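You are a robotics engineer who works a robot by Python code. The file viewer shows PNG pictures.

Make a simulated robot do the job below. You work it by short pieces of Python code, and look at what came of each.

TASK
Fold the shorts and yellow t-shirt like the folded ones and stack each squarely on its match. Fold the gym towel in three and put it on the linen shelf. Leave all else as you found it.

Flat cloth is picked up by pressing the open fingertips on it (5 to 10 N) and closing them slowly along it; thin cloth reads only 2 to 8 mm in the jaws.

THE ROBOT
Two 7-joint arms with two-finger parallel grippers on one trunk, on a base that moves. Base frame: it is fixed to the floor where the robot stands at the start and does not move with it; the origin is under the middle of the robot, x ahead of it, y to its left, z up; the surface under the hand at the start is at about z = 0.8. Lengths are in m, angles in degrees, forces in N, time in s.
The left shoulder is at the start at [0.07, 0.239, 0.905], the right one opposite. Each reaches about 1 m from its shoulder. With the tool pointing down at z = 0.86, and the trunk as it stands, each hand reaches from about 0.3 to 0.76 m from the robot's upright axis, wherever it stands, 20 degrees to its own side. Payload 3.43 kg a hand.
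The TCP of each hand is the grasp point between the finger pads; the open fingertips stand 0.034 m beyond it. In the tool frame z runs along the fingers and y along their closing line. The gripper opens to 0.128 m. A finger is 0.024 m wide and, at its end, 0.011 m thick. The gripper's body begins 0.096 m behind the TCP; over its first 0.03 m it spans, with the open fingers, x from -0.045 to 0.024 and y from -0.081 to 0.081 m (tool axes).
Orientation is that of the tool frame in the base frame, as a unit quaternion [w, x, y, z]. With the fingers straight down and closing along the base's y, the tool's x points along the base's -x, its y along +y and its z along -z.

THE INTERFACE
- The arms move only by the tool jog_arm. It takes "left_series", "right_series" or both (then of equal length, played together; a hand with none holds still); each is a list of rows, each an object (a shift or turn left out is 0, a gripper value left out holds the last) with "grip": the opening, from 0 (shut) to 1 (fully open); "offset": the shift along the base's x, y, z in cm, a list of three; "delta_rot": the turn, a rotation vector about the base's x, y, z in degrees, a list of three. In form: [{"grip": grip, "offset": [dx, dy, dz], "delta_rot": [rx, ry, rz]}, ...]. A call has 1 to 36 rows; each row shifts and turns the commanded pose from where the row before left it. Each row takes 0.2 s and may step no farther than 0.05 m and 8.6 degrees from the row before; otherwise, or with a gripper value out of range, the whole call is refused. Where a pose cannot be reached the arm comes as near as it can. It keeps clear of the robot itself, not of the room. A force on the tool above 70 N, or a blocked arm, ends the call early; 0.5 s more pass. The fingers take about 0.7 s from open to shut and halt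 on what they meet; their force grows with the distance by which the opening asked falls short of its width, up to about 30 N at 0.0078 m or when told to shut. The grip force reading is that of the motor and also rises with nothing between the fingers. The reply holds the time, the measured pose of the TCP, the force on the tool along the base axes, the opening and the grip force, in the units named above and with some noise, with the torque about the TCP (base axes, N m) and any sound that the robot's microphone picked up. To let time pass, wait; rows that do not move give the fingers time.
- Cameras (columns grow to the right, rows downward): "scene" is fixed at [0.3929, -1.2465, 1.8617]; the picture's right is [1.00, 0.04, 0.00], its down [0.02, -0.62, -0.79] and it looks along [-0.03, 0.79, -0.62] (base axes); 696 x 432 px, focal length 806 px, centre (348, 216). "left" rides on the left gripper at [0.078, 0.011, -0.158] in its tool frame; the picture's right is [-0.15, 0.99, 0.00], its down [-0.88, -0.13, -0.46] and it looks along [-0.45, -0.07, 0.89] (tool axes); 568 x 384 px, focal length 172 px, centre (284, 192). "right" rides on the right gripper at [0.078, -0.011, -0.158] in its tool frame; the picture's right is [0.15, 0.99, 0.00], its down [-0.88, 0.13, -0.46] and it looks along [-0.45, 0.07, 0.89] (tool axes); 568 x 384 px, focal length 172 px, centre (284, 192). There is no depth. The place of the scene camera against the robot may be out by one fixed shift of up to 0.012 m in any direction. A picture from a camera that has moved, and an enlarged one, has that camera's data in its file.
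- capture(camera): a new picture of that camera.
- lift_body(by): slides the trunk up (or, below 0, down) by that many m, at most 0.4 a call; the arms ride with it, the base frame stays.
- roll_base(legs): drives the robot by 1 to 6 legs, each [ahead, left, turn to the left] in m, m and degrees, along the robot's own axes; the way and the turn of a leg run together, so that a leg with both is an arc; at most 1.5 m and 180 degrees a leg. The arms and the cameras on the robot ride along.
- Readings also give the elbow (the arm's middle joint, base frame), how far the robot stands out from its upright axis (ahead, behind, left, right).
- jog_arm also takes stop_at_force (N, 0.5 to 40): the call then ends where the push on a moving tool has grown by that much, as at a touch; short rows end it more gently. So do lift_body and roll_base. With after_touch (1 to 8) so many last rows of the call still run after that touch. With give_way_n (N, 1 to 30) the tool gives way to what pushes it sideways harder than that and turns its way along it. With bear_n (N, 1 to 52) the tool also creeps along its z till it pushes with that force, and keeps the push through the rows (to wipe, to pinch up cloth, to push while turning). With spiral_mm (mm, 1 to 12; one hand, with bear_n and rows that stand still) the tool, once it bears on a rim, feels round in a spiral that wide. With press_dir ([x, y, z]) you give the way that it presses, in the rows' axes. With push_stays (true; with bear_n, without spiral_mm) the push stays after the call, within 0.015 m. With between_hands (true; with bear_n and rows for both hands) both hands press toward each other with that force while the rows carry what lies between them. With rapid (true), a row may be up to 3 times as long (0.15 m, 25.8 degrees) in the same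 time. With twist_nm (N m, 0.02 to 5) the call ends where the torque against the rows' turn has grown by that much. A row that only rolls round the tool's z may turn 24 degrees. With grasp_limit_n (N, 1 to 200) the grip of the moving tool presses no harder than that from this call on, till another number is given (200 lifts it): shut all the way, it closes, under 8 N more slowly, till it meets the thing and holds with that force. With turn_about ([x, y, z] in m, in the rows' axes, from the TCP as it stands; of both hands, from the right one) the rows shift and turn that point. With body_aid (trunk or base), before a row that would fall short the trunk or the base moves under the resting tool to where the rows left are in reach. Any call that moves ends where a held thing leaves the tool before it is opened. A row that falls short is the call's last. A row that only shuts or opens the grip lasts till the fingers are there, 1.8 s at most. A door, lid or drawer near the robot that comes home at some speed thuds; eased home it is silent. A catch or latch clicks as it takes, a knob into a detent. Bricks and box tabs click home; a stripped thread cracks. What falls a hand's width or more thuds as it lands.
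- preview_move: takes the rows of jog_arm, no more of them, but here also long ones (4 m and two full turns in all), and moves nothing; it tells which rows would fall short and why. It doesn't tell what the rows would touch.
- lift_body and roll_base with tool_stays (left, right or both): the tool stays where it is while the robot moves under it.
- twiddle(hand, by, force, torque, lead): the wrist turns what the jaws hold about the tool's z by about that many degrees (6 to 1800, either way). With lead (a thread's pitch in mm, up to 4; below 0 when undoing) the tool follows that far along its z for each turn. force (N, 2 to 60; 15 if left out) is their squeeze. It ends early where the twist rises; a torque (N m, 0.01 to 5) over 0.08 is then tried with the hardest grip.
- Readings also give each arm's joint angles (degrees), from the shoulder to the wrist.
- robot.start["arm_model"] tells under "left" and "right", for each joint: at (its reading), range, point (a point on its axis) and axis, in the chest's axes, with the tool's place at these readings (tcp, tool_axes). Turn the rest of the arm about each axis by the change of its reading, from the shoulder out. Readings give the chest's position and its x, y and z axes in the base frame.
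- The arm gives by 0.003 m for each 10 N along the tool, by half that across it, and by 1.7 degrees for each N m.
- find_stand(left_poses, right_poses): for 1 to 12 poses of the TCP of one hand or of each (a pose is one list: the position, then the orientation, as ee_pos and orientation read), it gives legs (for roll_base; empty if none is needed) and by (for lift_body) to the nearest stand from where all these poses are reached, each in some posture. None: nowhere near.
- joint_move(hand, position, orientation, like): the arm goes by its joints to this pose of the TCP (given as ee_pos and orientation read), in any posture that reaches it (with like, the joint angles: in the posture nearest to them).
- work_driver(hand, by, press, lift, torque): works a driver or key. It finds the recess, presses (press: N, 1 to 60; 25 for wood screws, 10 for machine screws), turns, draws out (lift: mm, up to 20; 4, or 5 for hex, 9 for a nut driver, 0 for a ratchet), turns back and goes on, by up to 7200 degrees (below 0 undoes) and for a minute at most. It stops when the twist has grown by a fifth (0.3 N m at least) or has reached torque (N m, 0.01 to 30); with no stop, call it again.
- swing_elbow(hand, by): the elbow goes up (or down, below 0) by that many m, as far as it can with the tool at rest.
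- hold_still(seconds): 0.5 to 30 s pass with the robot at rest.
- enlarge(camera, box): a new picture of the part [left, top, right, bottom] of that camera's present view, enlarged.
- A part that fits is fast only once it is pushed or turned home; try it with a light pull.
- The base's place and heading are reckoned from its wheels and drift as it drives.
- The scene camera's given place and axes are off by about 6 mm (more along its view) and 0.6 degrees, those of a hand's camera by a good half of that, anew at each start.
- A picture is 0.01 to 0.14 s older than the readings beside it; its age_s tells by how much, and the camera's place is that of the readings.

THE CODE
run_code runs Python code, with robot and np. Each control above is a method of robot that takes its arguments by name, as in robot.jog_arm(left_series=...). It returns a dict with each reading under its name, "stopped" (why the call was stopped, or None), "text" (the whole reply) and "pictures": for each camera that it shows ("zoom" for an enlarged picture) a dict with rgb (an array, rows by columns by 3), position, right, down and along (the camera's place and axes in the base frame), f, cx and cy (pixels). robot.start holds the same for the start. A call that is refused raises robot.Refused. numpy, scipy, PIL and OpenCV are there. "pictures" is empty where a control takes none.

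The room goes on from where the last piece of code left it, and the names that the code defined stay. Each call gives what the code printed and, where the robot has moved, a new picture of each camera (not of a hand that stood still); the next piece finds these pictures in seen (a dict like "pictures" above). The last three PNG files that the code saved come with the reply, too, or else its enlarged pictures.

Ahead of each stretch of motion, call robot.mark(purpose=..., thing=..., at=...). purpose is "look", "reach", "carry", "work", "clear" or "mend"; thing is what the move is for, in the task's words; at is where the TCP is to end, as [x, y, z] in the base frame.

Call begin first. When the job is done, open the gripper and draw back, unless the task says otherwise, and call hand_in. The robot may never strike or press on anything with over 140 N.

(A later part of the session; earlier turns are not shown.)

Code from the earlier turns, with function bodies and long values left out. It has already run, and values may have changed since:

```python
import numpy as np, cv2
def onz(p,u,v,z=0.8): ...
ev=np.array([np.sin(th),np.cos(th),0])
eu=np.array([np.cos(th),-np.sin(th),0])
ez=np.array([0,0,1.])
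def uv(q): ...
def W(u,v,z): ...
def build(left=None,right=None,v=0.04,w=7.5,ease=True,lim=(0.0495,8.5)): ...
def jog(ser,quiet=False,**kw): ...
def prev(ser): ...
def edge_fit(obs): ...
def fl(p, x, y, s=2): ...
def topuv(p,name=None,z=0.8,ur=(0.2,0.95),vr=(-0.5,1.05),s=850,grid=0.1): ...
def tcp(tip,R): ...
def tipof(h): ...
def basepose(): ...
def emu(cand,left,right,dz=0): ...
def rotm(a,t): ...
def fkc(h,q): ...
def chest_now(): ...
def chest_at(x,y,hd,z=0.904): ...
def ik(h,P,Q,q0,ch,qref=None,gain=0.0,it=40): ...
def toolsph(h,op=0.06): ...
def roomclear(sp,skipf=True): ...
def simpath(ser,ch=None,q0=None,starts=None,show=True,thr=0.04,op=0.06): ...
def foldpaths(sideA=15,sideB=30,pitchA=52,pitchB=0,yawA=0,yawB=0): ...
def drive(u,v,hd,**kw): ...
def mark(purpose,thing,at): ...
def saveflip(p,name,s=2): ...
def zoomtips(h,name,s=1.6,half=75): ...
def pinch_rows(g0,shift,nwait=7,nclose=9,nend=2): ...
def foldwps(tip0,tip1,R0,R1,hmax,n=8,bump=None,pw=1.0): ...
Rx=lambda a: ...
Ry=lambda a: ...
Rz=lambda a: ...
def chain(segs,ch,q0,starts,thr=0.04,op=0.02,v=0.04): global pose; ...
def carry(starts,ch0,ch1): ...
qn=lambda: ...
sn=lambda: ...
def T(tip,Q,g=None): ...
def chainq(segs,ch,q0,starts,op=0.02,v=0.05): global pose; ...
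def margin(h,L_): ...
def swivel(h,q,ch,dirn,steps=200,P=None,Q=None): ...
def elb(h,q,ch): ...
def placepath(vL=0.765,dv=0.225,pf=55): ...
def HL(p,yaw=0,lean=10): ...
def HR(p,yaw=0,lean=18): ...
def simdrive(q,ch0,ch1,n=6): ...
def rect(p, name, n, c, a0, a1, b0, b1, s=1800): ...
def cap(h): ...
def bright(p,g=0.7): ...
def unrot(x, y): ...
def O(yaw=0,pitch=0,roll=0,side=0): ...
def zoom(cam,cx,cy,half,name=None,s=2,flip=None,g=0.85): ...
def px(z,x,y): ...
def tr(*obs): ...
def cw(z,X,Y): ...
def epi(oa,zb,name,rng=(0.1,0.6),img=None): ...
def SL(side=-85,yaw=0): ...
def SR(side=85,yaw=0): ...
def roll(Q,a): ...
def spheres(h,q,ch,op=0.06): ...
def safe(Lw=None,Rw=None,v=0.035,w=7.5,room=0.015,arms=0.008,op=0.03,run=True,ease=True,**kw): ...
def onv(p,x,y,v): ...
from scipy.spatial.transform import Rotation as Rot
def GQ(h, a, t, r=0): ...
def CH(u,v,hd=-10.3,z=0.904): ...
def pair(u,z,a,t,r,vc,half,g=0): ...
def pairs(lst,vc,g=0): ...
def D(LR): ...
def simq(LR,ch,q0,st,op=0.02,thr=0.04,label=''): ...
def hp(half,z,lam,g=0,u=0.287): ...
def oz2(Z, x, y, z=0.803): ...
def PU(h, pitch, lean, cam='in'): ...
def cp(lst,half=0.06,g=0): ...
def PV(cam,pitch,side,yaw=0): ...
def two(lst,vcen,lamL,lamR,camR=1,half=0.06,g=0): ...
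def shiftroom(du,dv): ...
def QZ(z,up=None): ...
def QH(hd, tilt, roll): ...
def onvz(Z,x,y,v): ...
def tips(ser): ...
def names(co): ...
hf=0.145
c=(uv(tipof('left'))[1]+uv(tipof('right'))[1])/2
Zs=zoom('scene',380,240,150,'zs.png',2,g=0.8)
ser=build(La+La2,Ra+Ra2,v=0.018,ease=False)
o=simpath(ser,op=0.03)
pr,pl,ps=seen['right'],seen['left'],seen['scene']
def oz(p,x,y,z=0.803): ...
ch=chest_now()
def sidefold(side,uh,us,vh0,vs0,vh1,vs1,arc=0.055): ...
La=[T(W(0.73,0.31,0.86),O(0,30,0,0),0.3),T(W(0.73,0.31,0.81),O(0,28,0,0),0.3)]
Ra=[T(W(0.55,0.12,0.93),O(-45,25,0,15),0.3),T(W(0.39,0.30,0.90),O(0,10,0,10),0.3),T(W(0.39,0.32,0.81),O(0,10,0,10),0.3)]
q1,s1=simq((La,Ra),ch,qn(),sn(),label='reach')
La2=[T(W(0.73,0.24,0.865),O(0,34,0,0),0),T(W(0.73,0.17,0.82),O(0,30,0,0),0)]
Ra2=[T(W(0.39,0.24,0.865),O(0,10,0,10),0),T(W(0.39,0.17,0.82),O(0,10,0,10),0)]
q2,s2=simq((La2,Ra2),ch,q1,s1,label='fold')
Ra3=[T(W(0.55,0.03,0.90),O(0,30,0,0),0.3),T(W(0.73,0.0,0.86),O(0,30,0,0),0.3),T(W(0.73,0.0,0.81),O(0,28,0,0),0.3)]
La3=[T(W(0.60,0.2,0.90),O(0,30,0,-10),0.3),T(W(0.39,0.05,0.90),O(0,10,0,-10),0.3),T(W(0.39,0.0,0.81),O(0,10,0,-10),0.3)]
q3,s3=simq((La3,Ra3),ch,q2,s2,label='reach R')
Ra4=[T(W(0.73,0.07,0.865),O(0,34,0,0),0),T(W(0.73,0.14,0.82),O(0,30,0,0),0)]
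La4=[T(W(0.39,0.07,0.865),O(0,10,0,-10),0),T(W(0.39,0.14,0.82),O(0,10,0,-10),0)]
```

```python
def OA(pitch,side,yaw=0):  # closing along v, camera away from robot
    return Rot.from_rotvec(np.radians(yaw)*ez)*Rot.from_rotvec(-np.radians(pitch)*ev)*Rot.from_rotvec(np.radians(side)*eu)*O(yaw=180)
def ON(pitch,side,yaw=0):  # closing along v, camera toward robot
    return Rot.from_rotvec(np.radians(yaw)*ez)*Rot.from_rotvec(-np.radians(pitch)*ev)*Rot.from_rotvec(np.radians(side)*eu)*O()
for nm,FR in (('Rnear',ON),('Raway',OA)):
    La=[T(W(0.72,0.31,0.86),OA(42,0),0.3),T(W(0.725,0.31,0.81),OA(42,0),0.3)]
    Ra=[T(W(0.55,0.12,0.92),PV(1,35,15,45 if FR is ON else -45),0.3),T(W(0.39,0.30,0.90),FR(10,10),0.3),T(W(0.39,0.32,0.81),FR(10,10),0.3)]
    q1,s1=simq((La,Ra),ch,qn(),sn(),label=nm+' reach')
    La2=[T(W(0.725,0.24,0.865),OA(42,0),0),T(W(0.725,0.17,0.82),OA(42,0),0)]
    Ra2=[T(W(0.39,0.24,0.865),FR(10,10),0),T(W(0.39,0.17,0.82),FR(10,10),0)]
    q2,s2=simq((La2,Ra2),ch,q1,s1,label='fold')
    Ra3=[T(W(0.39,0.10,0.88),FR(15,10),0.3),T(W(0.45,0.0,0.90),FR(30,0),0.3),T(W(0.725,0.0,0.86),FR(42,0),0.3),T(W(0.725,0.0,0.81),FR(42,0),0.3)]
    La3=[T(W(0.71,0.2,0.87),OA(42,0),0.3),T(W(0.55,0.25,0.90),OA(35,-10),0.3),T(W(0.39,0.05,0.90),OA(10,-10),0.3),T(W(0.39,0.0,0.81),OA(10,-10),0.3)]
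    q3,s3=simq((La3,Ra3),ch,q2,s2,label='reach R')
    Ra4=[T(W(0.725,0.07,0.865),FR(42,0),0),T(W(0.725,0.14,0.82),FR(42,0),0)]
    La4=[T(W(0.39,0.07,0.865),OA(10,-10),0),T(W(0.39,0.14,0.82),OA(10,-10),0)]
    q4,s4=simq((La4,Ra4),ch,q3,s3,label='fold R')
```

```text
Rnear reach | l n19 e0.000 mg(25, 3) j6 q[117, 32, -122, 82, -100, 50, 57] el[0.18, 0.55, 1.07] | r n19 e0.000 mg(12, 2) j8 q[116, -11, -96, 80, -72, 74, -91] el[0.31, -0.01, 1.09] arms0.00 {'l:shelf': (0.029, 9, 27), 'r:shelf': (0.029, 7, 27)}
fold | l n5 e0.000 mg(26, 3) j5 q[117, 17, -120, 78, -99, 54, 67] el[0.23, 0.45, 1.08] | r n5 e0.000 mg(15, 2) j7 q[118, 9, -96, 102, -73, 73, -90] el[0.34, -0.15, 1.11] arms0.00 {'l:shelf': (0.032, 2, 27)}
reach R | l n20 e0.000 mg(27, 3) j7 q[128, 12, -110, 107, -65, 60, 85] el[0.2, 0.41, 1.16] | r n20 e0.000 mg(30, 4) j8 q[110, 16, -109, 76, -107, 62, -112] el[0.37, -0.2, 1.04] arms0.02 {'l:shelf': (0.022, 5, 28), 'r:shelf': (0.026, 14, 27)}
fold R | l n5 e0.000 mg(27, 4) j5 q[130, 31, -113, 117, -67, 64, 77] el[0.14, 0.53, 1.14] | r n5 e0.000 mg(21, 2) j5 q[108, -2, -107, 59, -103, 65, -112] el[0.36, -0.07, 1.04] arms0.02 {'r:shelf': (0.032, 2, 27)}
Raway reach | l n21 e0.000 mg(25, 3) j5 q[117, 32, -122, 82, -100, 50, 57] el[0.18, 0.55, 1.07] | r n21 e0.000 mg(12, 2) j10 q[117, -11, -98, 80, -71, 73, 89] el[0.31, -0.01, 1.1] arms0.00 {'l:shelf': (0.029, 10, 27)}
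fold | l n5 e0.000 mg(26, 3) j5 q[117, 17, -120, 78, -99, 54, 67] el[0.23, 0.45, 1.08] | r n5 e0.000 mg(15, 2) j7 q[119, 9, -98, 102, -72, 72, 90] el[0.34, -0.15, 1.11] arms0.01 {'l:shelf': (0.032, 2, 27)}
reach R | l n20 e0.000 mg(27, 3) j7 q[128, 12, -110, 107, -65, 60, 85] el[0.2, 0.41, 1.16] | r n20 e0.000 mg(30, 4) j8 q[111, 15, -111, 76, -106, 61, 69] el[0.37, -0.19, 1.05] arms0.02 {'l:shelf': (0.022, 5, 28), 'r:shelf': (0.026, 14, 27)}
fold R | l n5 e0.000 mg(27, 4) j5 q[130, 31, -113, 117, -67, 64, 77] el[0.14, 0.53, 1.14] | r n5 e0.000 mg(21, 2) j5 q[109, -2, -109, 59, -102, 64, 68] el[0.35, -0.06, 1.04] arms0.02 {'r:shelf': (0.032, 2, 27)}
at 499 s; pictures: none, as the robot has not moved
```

```python
for bu,bv,hd in ((-0.143,0.059,-10.2),(-0.11,0.10,-10.2),(-0.11,0.10,5)):
    chb=CH(bu,bv,hd,0.907);s0=carry(sn(),ch,chb)
    La=[T(W(0.55,0.36,0.93),OA(30,-10,45),0.3),T(W(0.39,0.36,0.90),OA(12,-10),0.3),T(W(0.39,0.33,0.81),OA(12,-10),0.3)]
    Ra=[T(W(0.70,0.08,0.88),ON(42,0,-45),0.3),T(W(0.725,0.30,0.86),ON(42,-5),0.3),T(W(0.725,0.305,0.81),ON(42,-5),0.3)]
    q1,s1=simq((La,Ra),chb,qn(),s0,label=f'{bu,bv,hd} reach')
    La2=[T(W(0.39,0.25,0.865),OA(12,-10),0),T(W(0.39,0.17,0.82),OA(12,-10),0)]
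    Ra2=[T(W(0.725,0.24,0.865),ON(42,-5),0),T(W(0.725,0.17,0.82),ON(42,-5),0)]
    q2,s2=simq((La2,Ra2),chb,q1,s1,label='fold')
    La3=[T(W(0.39,0.25,0.89),OA(20,-10),0.3),T(W(0.52,0.28,0.90),OA(35,0),0.3),T(W(0.725,0.02,0.86),OA(42,5),0.3),T(W(0.725,0.01,0.81),OA(42,5),0.3)]
    Ra3=[T(W(0.68,0.08,0.87),ON(42,0),0.3),T(W(0.52,-0.03,0.90),ON(30,10),0.3),T(W(0.39,-0.02,0.88),ON(12,10),0.3),T(W(0.39,0.0,0.81),ON(12,10),0.3)]
    q3,s3=simq((La3,Ra3),chb,q2,s2,label='reach R')
    La4=[T(W(0.725,0.07,0.865),OA(42,5),0),T(W(0.725,0.14,0.82),OA(42,5),0)]
    Ra4=[T(W(0.39,0.07,0.865),ON(12,10),0),T(W(0.39,0.14,0.82),ON(12,10),0)]
    q4,s4=simq((La4,Ra4),chb,q3,s3,label='fold R')
```

```text
(-0.143, 0.059, -10.2) reach | l n22 e0.000 mg(25, 4) j6 q[131, 57, -115, 119, -71, 74, 57] el[0.01, 0.66, 1.06] | r n22 e0.120 mg(0, 2) j18 q[101, -23, -101, 25, -110, 69, -120] el[0.29, 0.07, 0.97] arms0.01 {'l:shelf': (0.018, 6, 28), 'r:shelf': (-0.004, 7, 27)}
fold | l n5 e0.000 mg(25, 4) j6 q[129, 36, -112, 119, -70, 66, 75] el[0.11, 0.56, 1.13] | r n5 e0.094 mg(0, 2) j15 q[101, -11, -92, 45, -117, 76, -119] el[0.34, -0.01, 0.99] arms0.02 {'r:shelf': (0.034, 2, 27)}
reach R | l n22 e0.000 mg(19, 2) j8 q[112, -4, -117, 58, -97, 63, 69] el[0.28, 0.29, 1.05] | r n22 e0.000 mg(16, 2) j9 q[104, 32, -80, 117, -83, 89, -94] el[0.36, -0.32, 1.0] arms0.03 {'l:shelf': (0.022, 13, 28)}
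fold R | l n5 e0.000 mg(20, 2) j5 q[116, 11, -119, 73, -100, 59, 69] el[0.25, 0.41, 1.08] | r n5 e0.000 mg(24, 6) j5 q[106, 13, -82, 105, -84, 88, -87] el[0.37, -0.18, 1.03] arms0.02 {'l:shelf': (0.033, 2, 27)}
(-0.11, 0.1, -10.2) reach | l n22 e0.000 mg(18, 4) j6 q[131, 54, -114, 126, -72, 72, 66] el[0.05, 0.69, 1.08] | r n22 e0.023 mg(0, 2) j14 q[100, -23, -90, 32, -120, 77, -119] el[0.32, 0.12, 0.97] arms0.01 {'l:shelf': (0.011, 6, 28), 'r:shelf': (-0.009, 6, 27)}
fold | l n5 e0.000 mg(19, 4) j6 q[130, 31, -110, 122, -70, 64, 83] el[0.15, 0.57, 1.15] | r n5 e0.000 mg(1, 2) j9 q[101, -1, -91, 64, -120, 82, -111] el[0.39, -0.03, 0.99] arms0.03 {'r:shelf': (0.033, 2, 27)}
reach R | l n22 e0.000 mg(15, 2) j8 q[113, -8, -117, 61, -97, 65, 75] el[0.3, 0.31, 1.06] | r n22 e0.000 mg(19, 4) j7 q[103, 38, -77, 125, -81, 90, -92] el[0.37, -0.32, 1.0] arms0.03 {'l:shelf': (0.022, 13, 28)}
fold R | l n5 e0.000 mg(17, 2) j6 q[118, 9, -120, 78, -100, 61, 76] el[0.27, 0.43, 1.09] | r n5 e0.000 mg(22, 4) j5 q[106, 18, -80, 115, -83, 89, -83] el[0.39, -0.17, 1.03] arms0.04 {'l:shelf': (0.033, 2, 27)}
(-0.11, 0.1, 5) reach | l n22 e0.000 mg(29, 4) j6 q[122, 36, -105, 115, -70, 69, 59] el[0.02, 0.66, 1.09] | r n22 e0.000 mg(22, 2) j6 q[113, -1, -118, 61, -99, 72, -99] el[0.38, 0.1, 1.06] arms0.01 {'l:shelf': (0.035, 8, 28), 'r:shelf': (-0.011, 6, 27)}
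fold | l n5 e0.000 mg(31, 4) j5 q[124, 16, -102, 111, -69, 64, 75] el[0.11, 0.55, 1.14] | r n5 e0.000 mg(24, 2) j7 q[119, 16, -121, 83, -103, 70, -94] el[0.42, -0.03, 1.1] arms0.03 {'r:shelf': (0.033, 2, 27)}
reach R | l n22 e0.081 mg(0, 2) j16 q[98, -23, -83, 40, -125, 75, 57] el[0.26, 0.31, 0.96] | r n22 e0.000 mg(9, 4) j5 q[139, 54, -118, 135, -73, 71, -91] el[0.35, -0.32, 1.1] arms0.03 {'l:shelf': (0.022, 13, 28)}
fold R | l n5 e0.047 mg(0, 2) j8 q[102, -9, -93, 58, -115, 72, 59] el[0.24, 0.41, 1.0] | r n5 e0.000 mg(11, 4) j6 q[135, 32, -114, 126, -71, 64, -80] el[0.38, -0.17, 1.17] arms0.00 {'l:shelf': (0.033, 2, 27)}
at 499 s; pictures: none, as the robot has not moved
```

```python
La=[T(W(0.56,0.35,0.915),OA(36,-10,50),0.3),T(W(0.41,0.37,0.92),OA(14,-8),0.3)]
Ra=[T(W(0.56,-0.01,0.915),ON(36,10,-50),0.3),T(W(0.41,-0.02,0.92),ON(14,8),0.3)]
mark('reach','yellow t-shirt',La[-1][0])
r=safe(La,Ra,v=0.04)
topuv(seen['left'],'tl.png',0.806,(0.25,0.8),(-0.1,0.45),1500,0.05)
topuv(seen['right'],'tr.png',0.806,(0.25,0.8),(-0.1,0.45),1500,0.05)
Zs=zoom('scene',390,220,90,'zs.png',2,g=1.2)
```

```text
clear: {('left', 'shelf'): (0.034, 'row', 5, 'sph', 28), ('right', 'shelf'): (0.039, 'row', 1, 'sph', 27)} arms 0.061 8 ikerr {'left': np.float64(0.0), 'right': np.float64(0.0)}
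  end q left [ 140.   55. -114.  108.  -64.   85.   48.]
  end q right [ 128.   32.  -97.  108.  -67.   82. -105.]
rows 17 margins {'left': (23, 3), 'right': (28, 6)}
t 502.7 stopped: None
  left [0.4622, 0.2968, 0.9541] uv [0.402 0.375 0.954] F [0.6, 0.2, 0.4] open 0.0378 gf 0.1 elb [0.22, 0.61, 1.104] q [140.7, 56.1, -113.3, 108.4, -63.7, 85.2, 48.5]
  right [0.3904, -0.0961, 0.9539] uv [ 0.401 -0.025  0.954] F [0.4, 0.0, -1.0] open 0.0378 gf 0.2 elb [0.159, -0.411, 1.14] q [128.2, 31.8, -95.9, 107.9, -66.8, 82.3, -105.3]
   left joints allow a turn about the tool's z of [220.0, -130.0];   right joints allow a turn about the tool's z of [310.0, -70.0];   trunk travel left (down, up) [-0.388, 0.552];   robot x, y, heading [-0.1299, 0.0841, -10.2];   chest position [-0.1244, 0.0863, 0.907];   stops so far 1;
at 503 s; pictures: scene, right, left, tl.png, tr.png, zs.png
```

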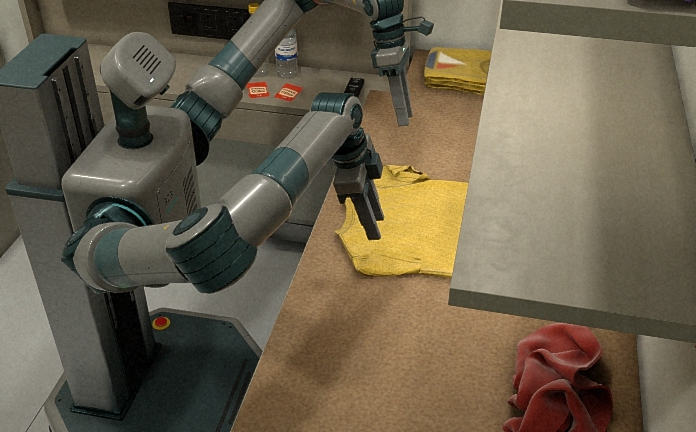

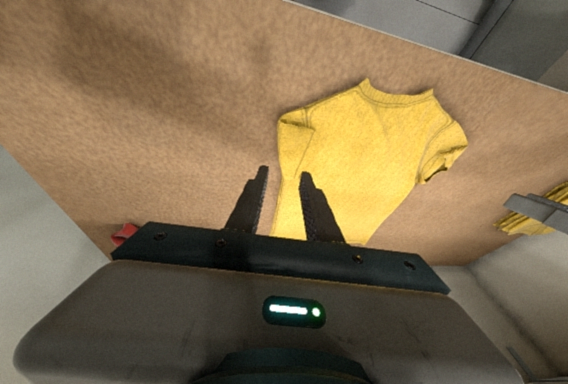

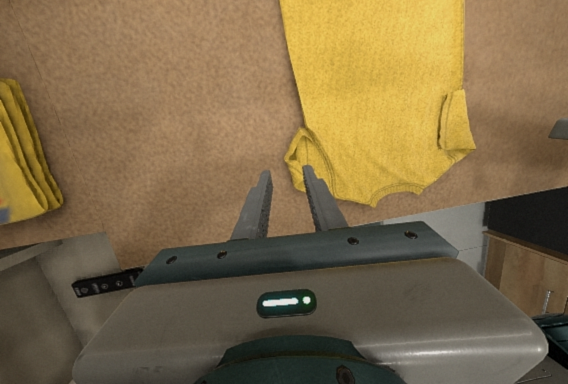

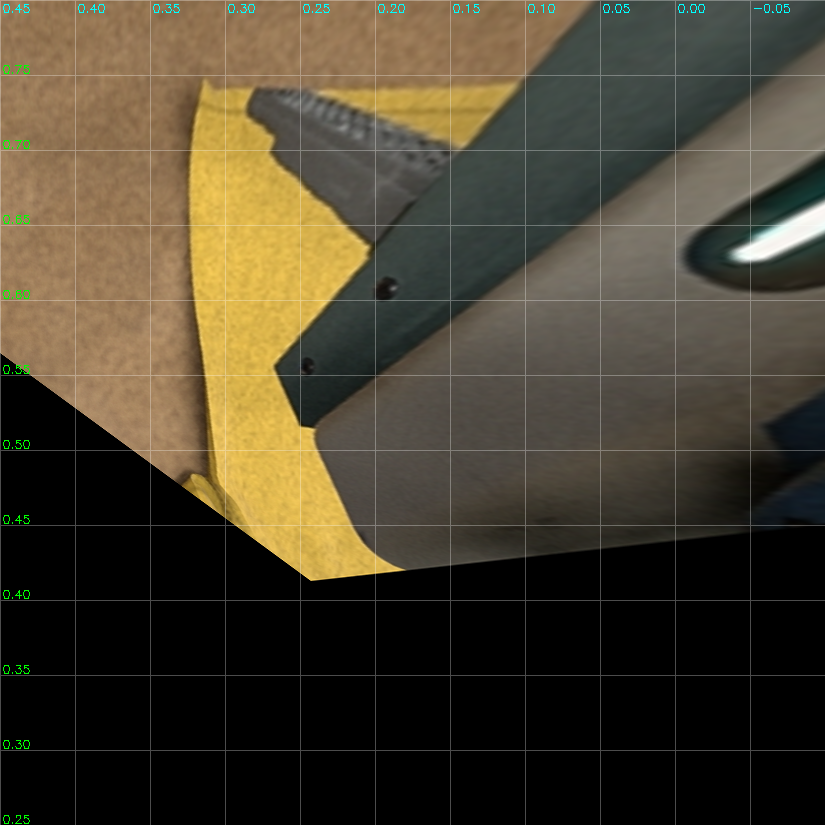

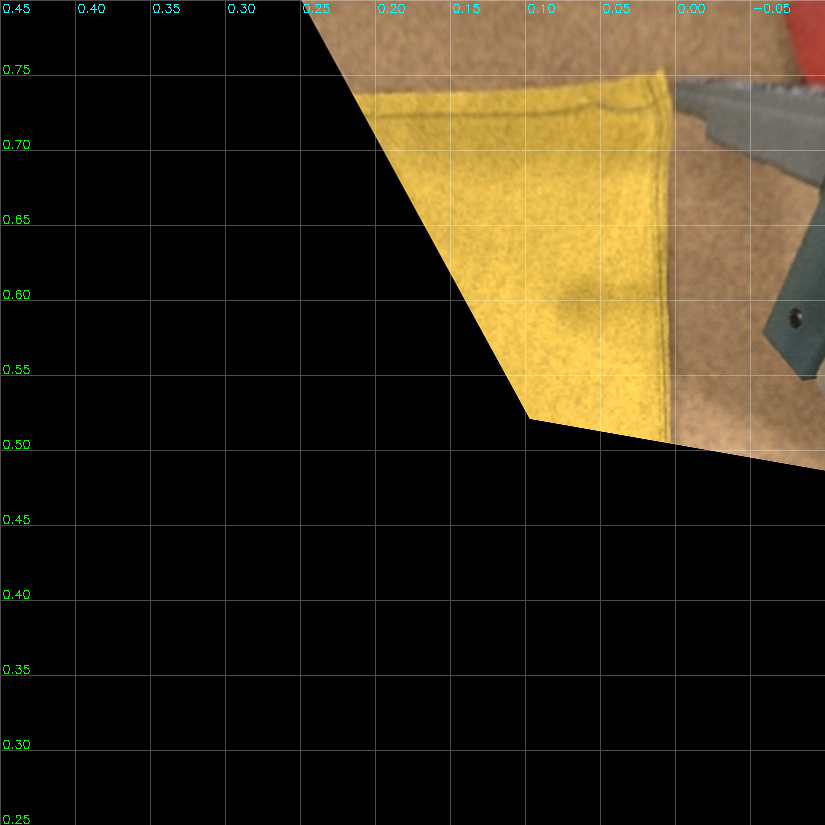

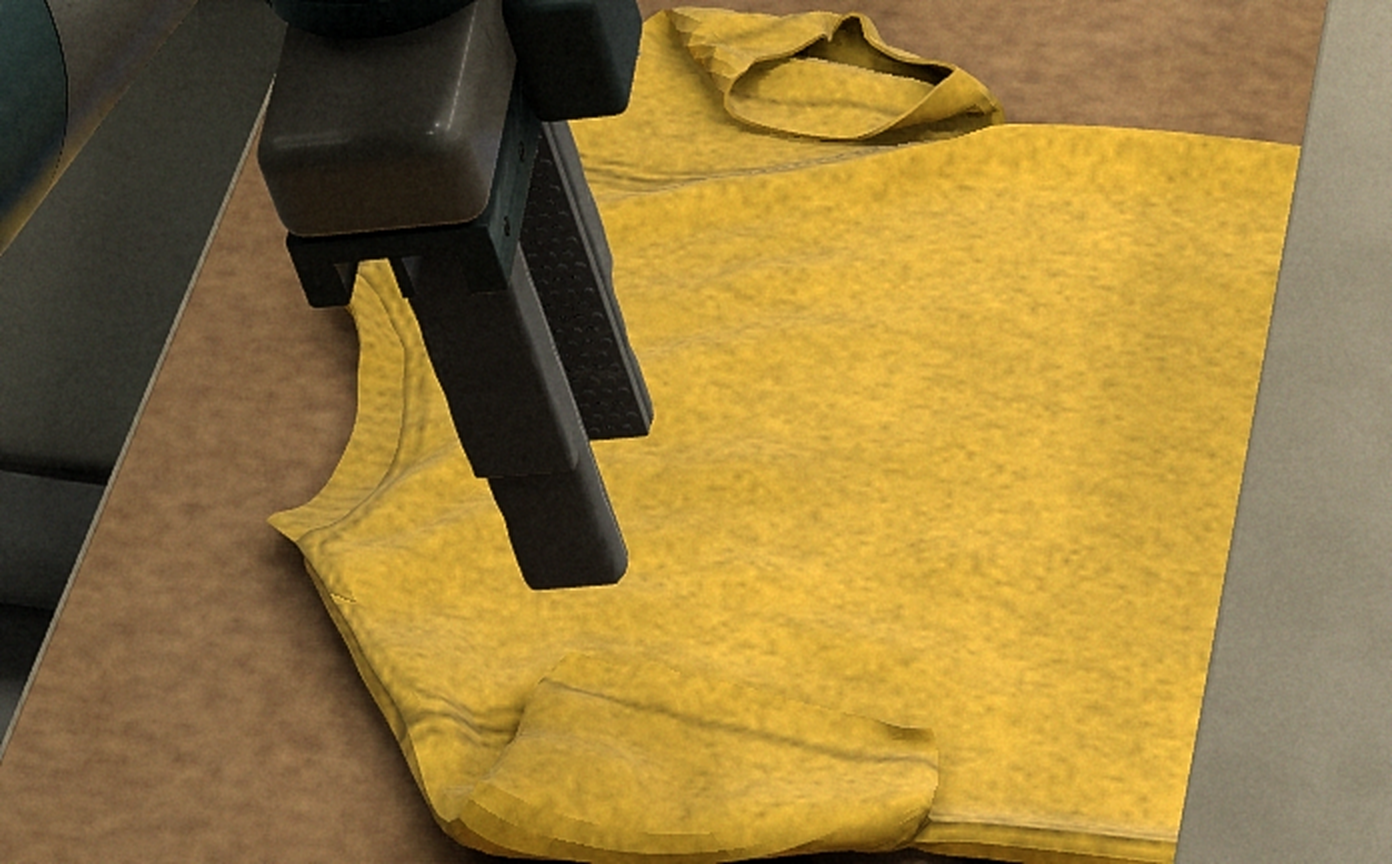

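```python
pl=cap('left');pr=cap('right')
topuv(pl,'tl.png',0.808,(0.25,0.8),(-0.1,0.45),1600,0.05)
Zl=zoom('left',305,160,45,'zl.png',2,g=1.3,flip=False)
Zr=zoom('right',305,135,50,'zr.png',2,g=1.5,flip=True)
```

```text
at 503 s; pictures: tl.png, zl.png, zr.png
```

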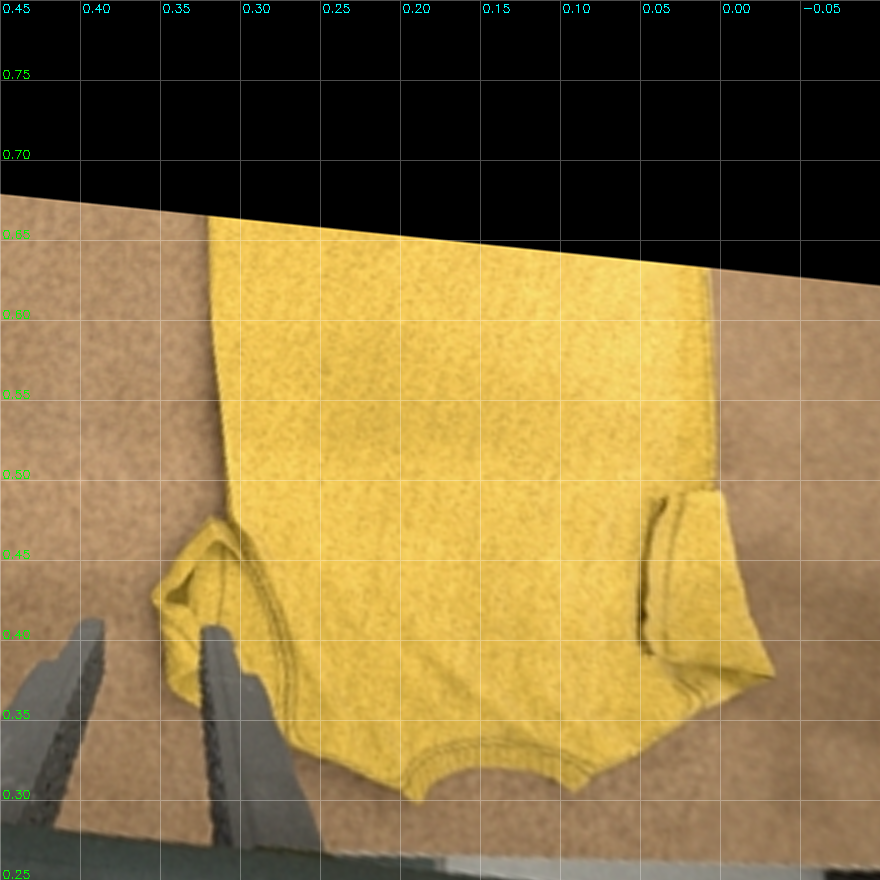

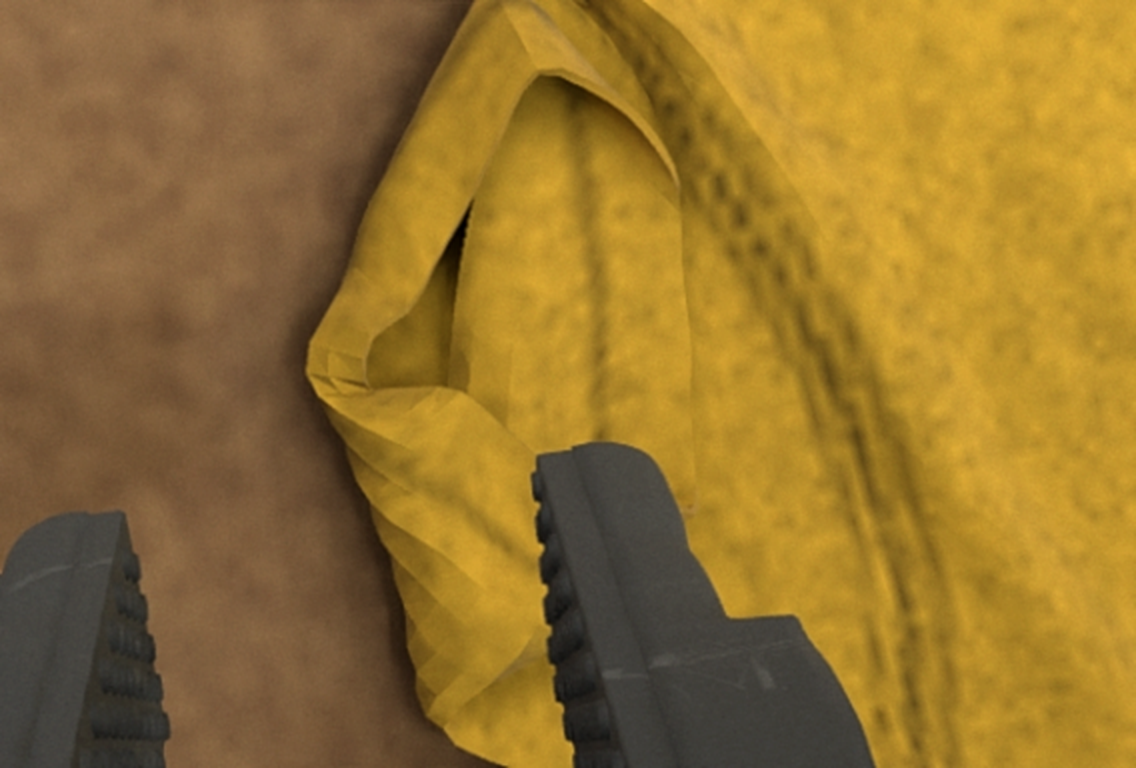

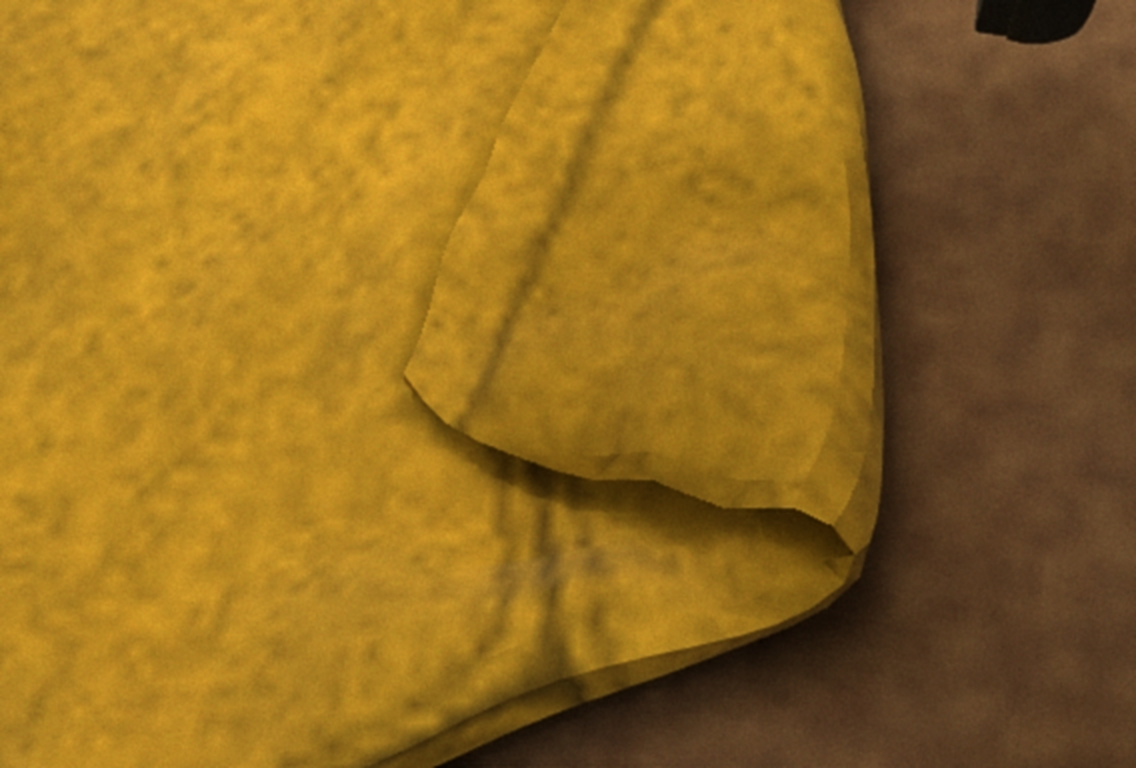

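```python
Zl2=zoom('left',455,125,45,'zl2.png',2,g=1.4,flip=False)
Zr2=zoom('right',445,150,45,'zr2.png',2,g=1.5,flip=True)
print('R cuff corner',tr((Zr,405,378),(Zs,570,655)))
print('R cuff stitch end',tr((Zr,458,425),(Zs,545,681)))
print('R fold corner',tr((Zr,855,552),(Zs,445,828)))
print('L peak',tr((Zl,320,375),(Zs,848,15)),'L far',tr((Zl,545,70),(Zs,950,68)))
```

```text
R cuff corner (array([0.393, 0.046, 0.822]), array([0., 0.]))
R cuff stitch end (array([0.388, 0.037, 0.82 ]), array([0., 0.]))
R fold corner (array([ 0.377, -0.024,  0.821]), array([0.002, 0.002]))
L peak (array([0.422, 0.354, 0.818]), array([0.005, 0.005])) L far (array([0.456, 0.318, 0.829]), array([0.005, 0.005]))
at 503 s; pictures: zl2.png, zr2.png
```

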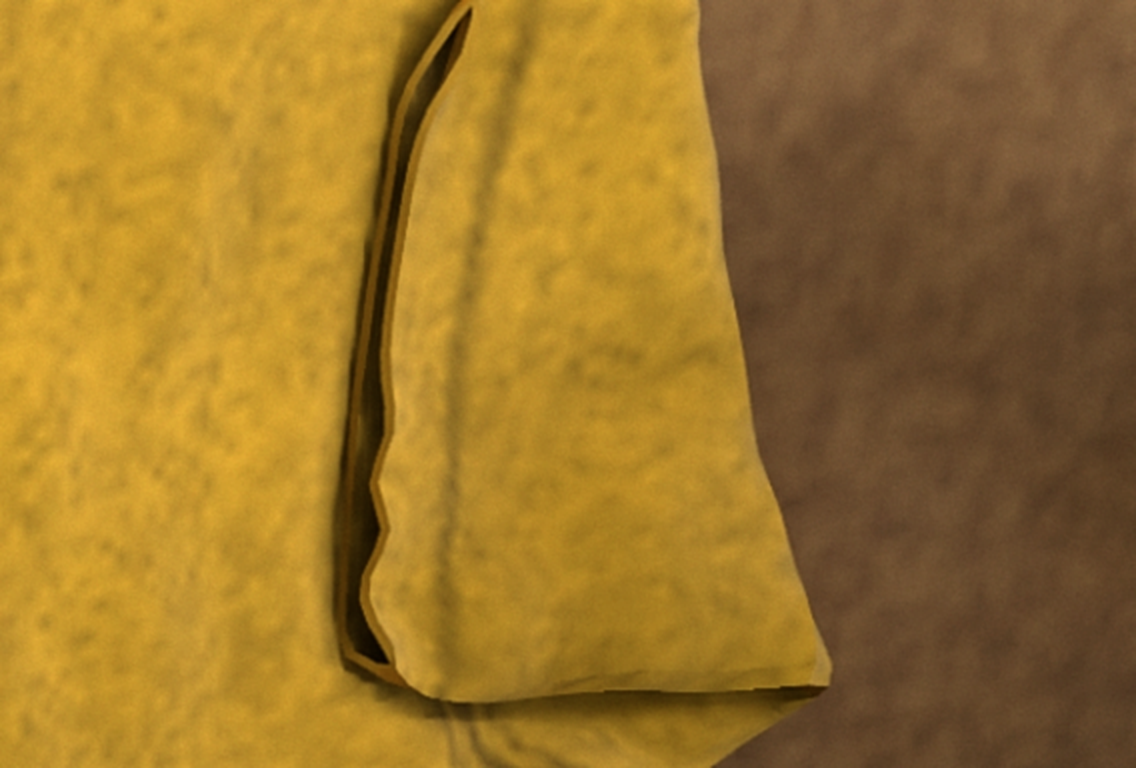

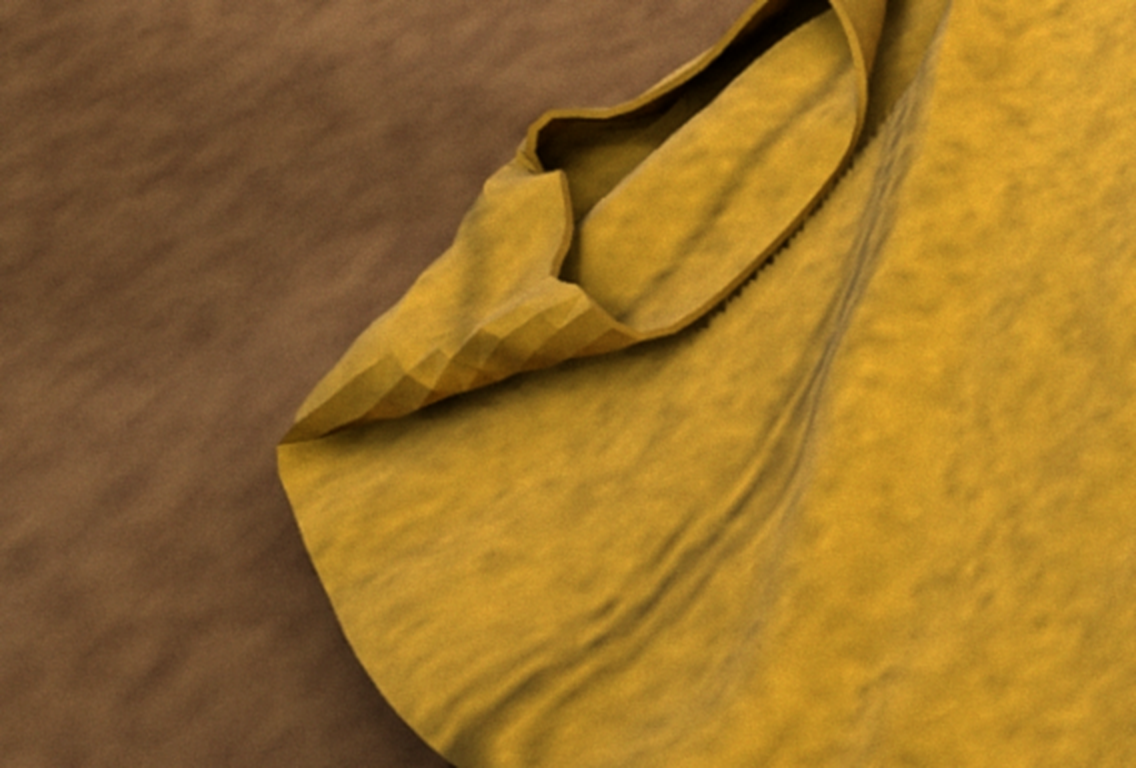

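```python
print('L corner',tr((Zr2,560,280),(Zs,730,78)),'L low edge',tr((Zr2,650,335),(Zs,730,112)))
QL=OA(6,5);QR=ON(6,-5)
La=[T(W(0.402,0.316,0.86),QL,0.36),T(W(0.402,0.314,0.8125),QL,0.36)]
Ra=[T(W(0.402,0.038,0.86),QR,0.31),T(W(0.402,0.040,0.8125),QR,0.31)]
mark('reach','yellow t-shirt',La[-1][0])
r=safe(La,Ra,v=0.025,room=-0.01)
Zl=zoom('left',284,165,60,'zl.png',2,g=1.2,flip=False)
Zr=zoom('right',284,165,60,'zr.png',2,g=1.3,flip=True)
```

```text
L corner (array([0.393, 0.28 , 0.845]), array([0.002, 0.002])) L low edge (array([0.393, 0.281, 0.831]), array([0., 0.]))
clear: {} arms 0.076 6 ikerr {'left': np.float64(0.0), 'right': np.float64(0.0)}
  end q left [ 132.   42. -120.  114.  -69.   81.   63.]
  end q right [ 122.   16. -104.  103.  -68.   84.  -98.]
rows 7 margins {'left': (27, 3), 'right': (28, 6)}
t 504.7 stopped: None
  left [0.448, 0.2351, 0.8459] uv [0.399 0.311 0.846] F [-0.8, 0.3, 1.2] open 0.0454 gf 0.1 elb [0.285, 0.528, 1.122] q [132.7, 42.8, -119.0, 114.4, -68.9, 82.3, 62.9]
  right [0.4, -0.0293, 0.8451] uv [0.399 0.043 0.845] F [0.9, -0.6, 0.4] open 0.0378 gf 0.1 elb [0.238, -0.31, 1.124] q [122.1, 15.5, -103.7, 102.7, -67.1, 84.1, -98.0]
   left joints allow a turn about the tool's z of [240.0, -120.0];   right joints allow a turn about the tool's z of [300.0, -80.0];   trunk travel left (down, up) [-0.388, 0.552];   robot x, y, heading [-0.13, 0.0841, -10.2];   chest position [-0.124, 0.0864, 0.9069];   stops so far 1;
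at 505 s; pictures: scene, right, left, zl.png, zr.png
```

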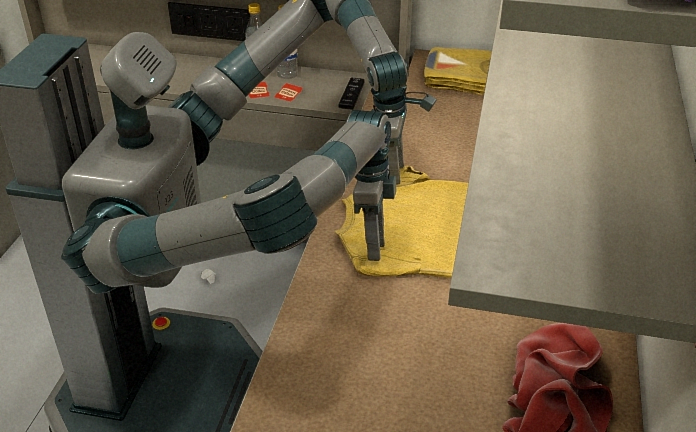

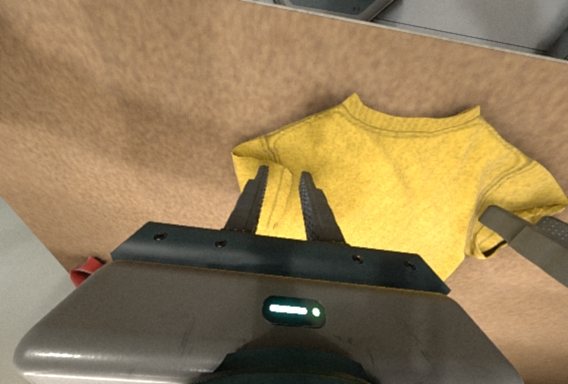

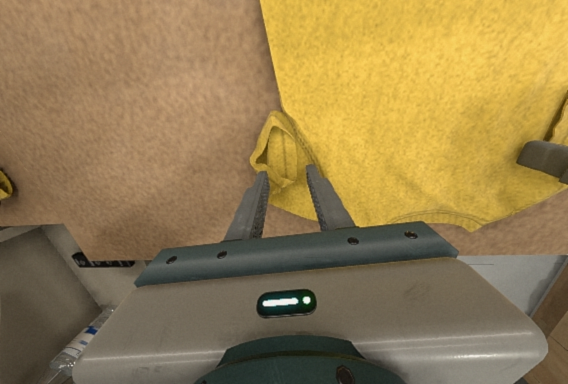

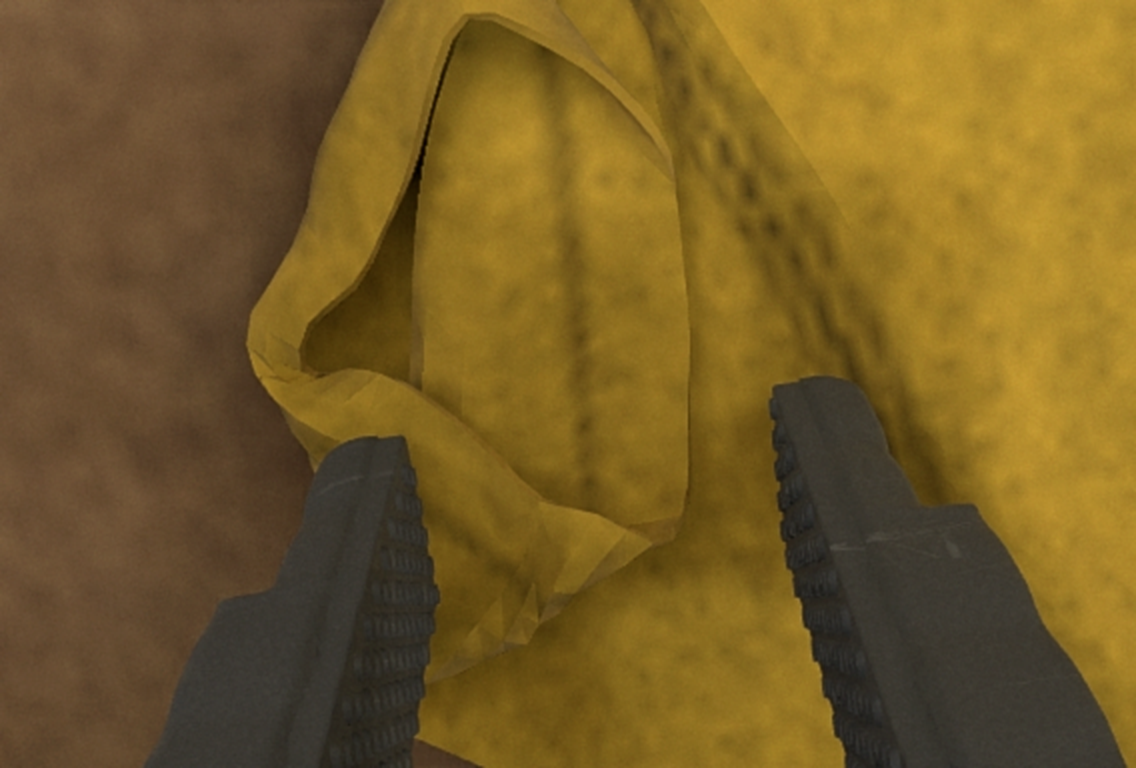

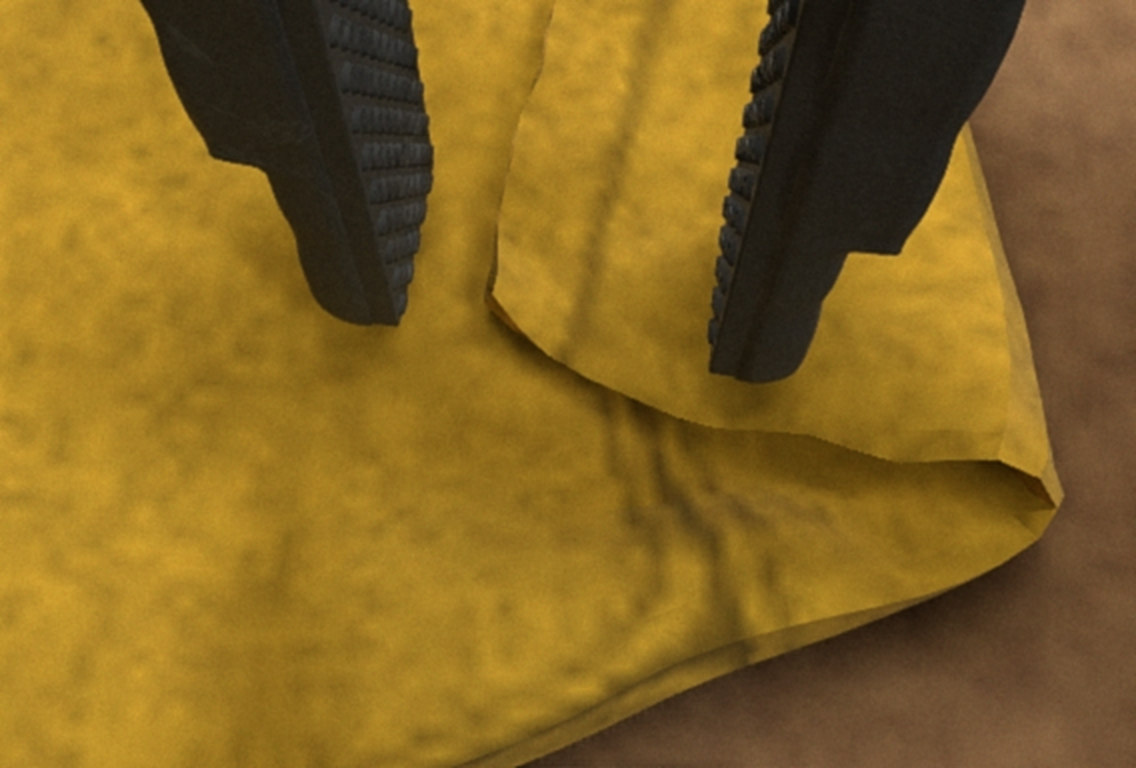

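```python
print('R corner',tr((Zr,490,295),(Zs,570,655)),tr((Zr,490,300),(Zl2,375,668)))
print('R fold corner',tr((Zr,1055,508),(Zl2,828,690)))
print('L low corner',tr((Zl,680,535),(Zr2,650,335)),'L top',tr((Zl,545,502),(Zr2,556,277)),'L peak',tr((Zl,305,335),(Zr2,545,115)))
print(uv(tipof('left')),uv(tipof('right')))
Zr3=zoom('right',500,222,60,'zr3.png',2,g=1.3,flip=True)
Zl3=zoom('left',520,150,48,'zl3.png',2,g=1.3,flip=False)
```

```text
R corner (array([0.393, 0.048, 0.82 ]), array([0., 0.])) (array([0.395, 0.049, 0.811]), array([0.001, 0.001]))
R fold corner (array([ 0.379, -0.022,  0.817]), array([0., 0.]))
L low corner (array([0.398, 0.3  , 0.817]), array([0.001, 0.001])) L top (array([0.405, 0.317, 0.822]), array([0.001, 0.001])) L peak (array([0.43 , 0.341, 0.826]), array([0., 0.]))
[0.402 0.314 0.812] [0.402 0.04  0.811]
at 505 s; pictures: zr3.png, zl3.png
```

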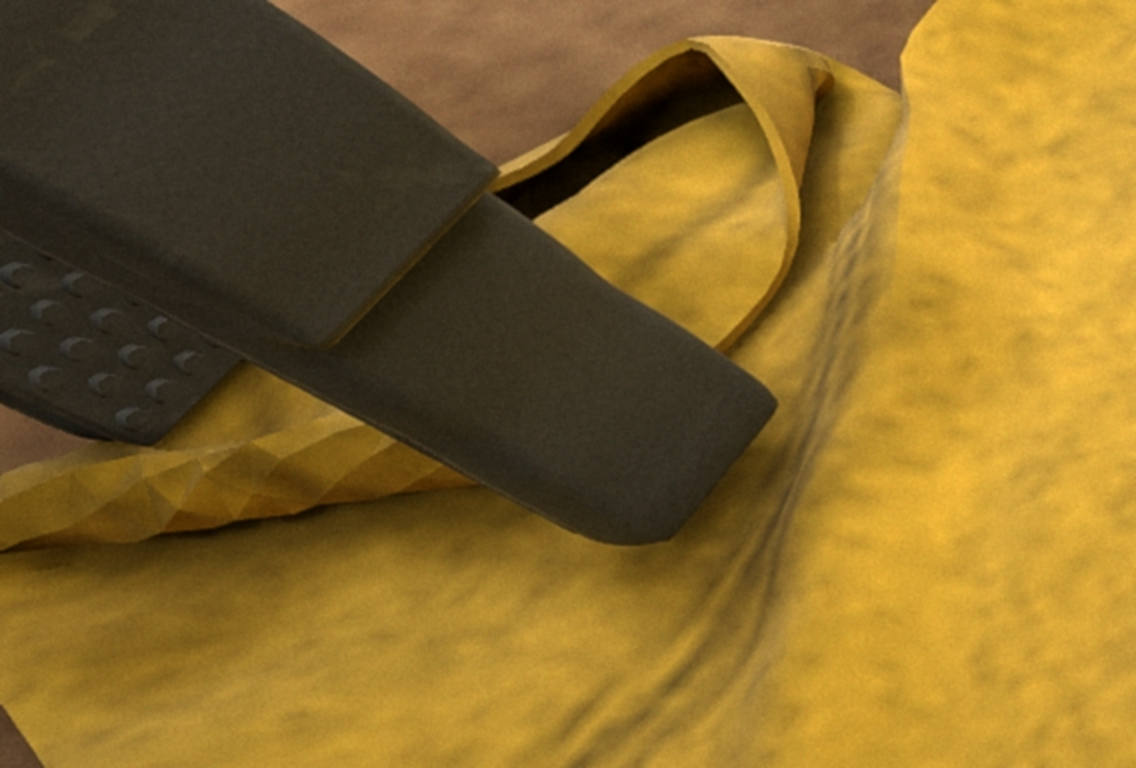

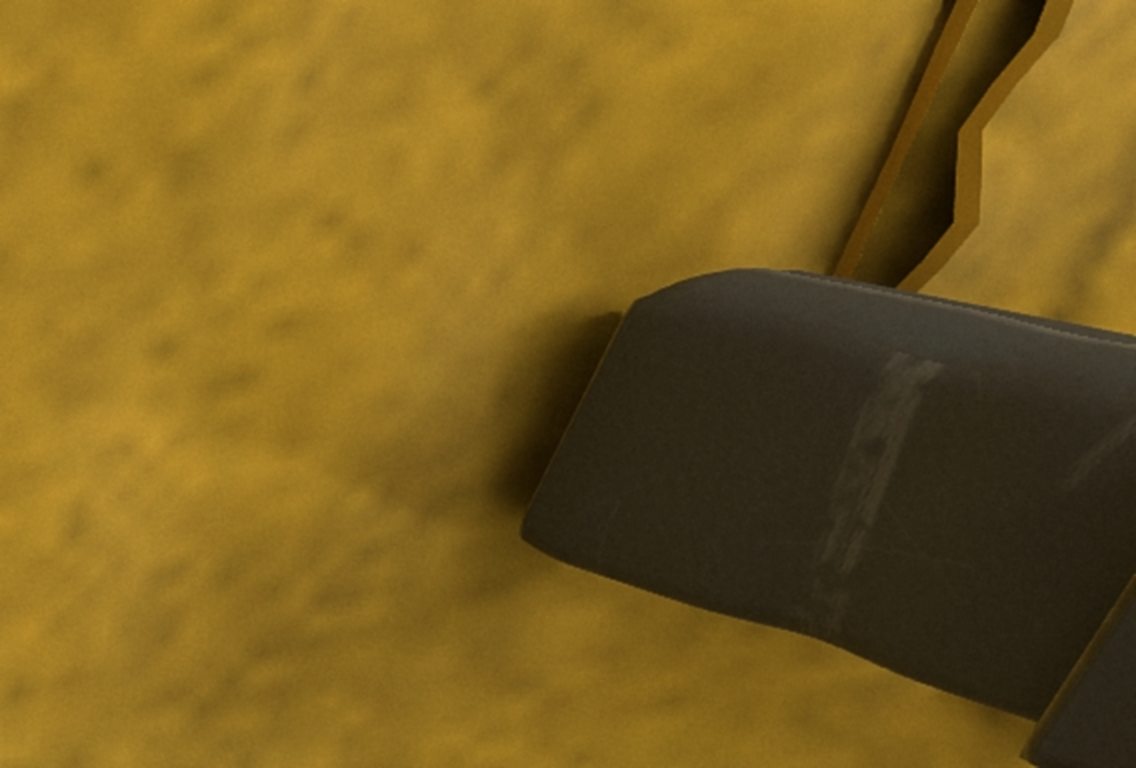

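```python
def closerows(g0,shift,n=7,nend=3):
    rows=[]
    for i in range(n):
        g=g0*(1-(i+1)/n)
        if g<0.06: g=0.0
        rows.append({'offset':[float(x)*100/n for x in shift],'grip':float(g)})
    return rows+[{'grip':0.0}]*nend
mark('work','yellow t-shirt',T(W(0.402,0.33,0.85),QL)[0])
dn=[{'offset':[0,0,-0.2]},{'offset':[0,0,0]}]
up=[{'offset':[0,0,1.0]},{'offset':[0,0,1.3]},{'offset':[0,0,0.7]}]
r=jog({'left_series':dn+closerows(0.36,0.017*ev+0.001*ez)+up,'right_series':dn+closerows(0.31,-0.016*ev+0.001*ez)+up})
Zl=zoom('left',284,165,70,'zl.png',2,g=1.2,flip=False)
Zr=zoom('right',284,165,70,'zr.png',2,g=1.3,flip=True)
```

```text
t 508.4 stopped: None
  left [0.4507, 0.2519, 0.8744] uv [0.398 0.328 0.874] F [-0.5, 0.1, -0.3] open 0.0035 gf 5.8 elb [0.272, 0.539, 1.129] q [135.2, 44.3, -118.5, 112.4, -67.0, 85.5, 59.5]
  right [0.3971, -0.0443, 0.8741] uv [0.399 0.027 0.874] F [0.5, -0.5, -0.2] open 0.0019 gf 29.9 elb [0.226, -0.322, 1.134] q [123.8, 17.5, -102.0, 102.1, -65.5, 87.0, -100.0]
   left joints allow a turn about the tool's z of [240.0, -120.0];   right joints allow a turn about the tool's z of [300.0, -80.0];   trunk travel left (down, up) [-0.388, 0.552];   robot x, y, heading [-0.1299, 0.0841, -10.2];   chest position [-0.124, 0.0864, 0.9072];   stops so far 1;
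at 508 s; pictures: scene, right, left, zl.png, zr.png
```

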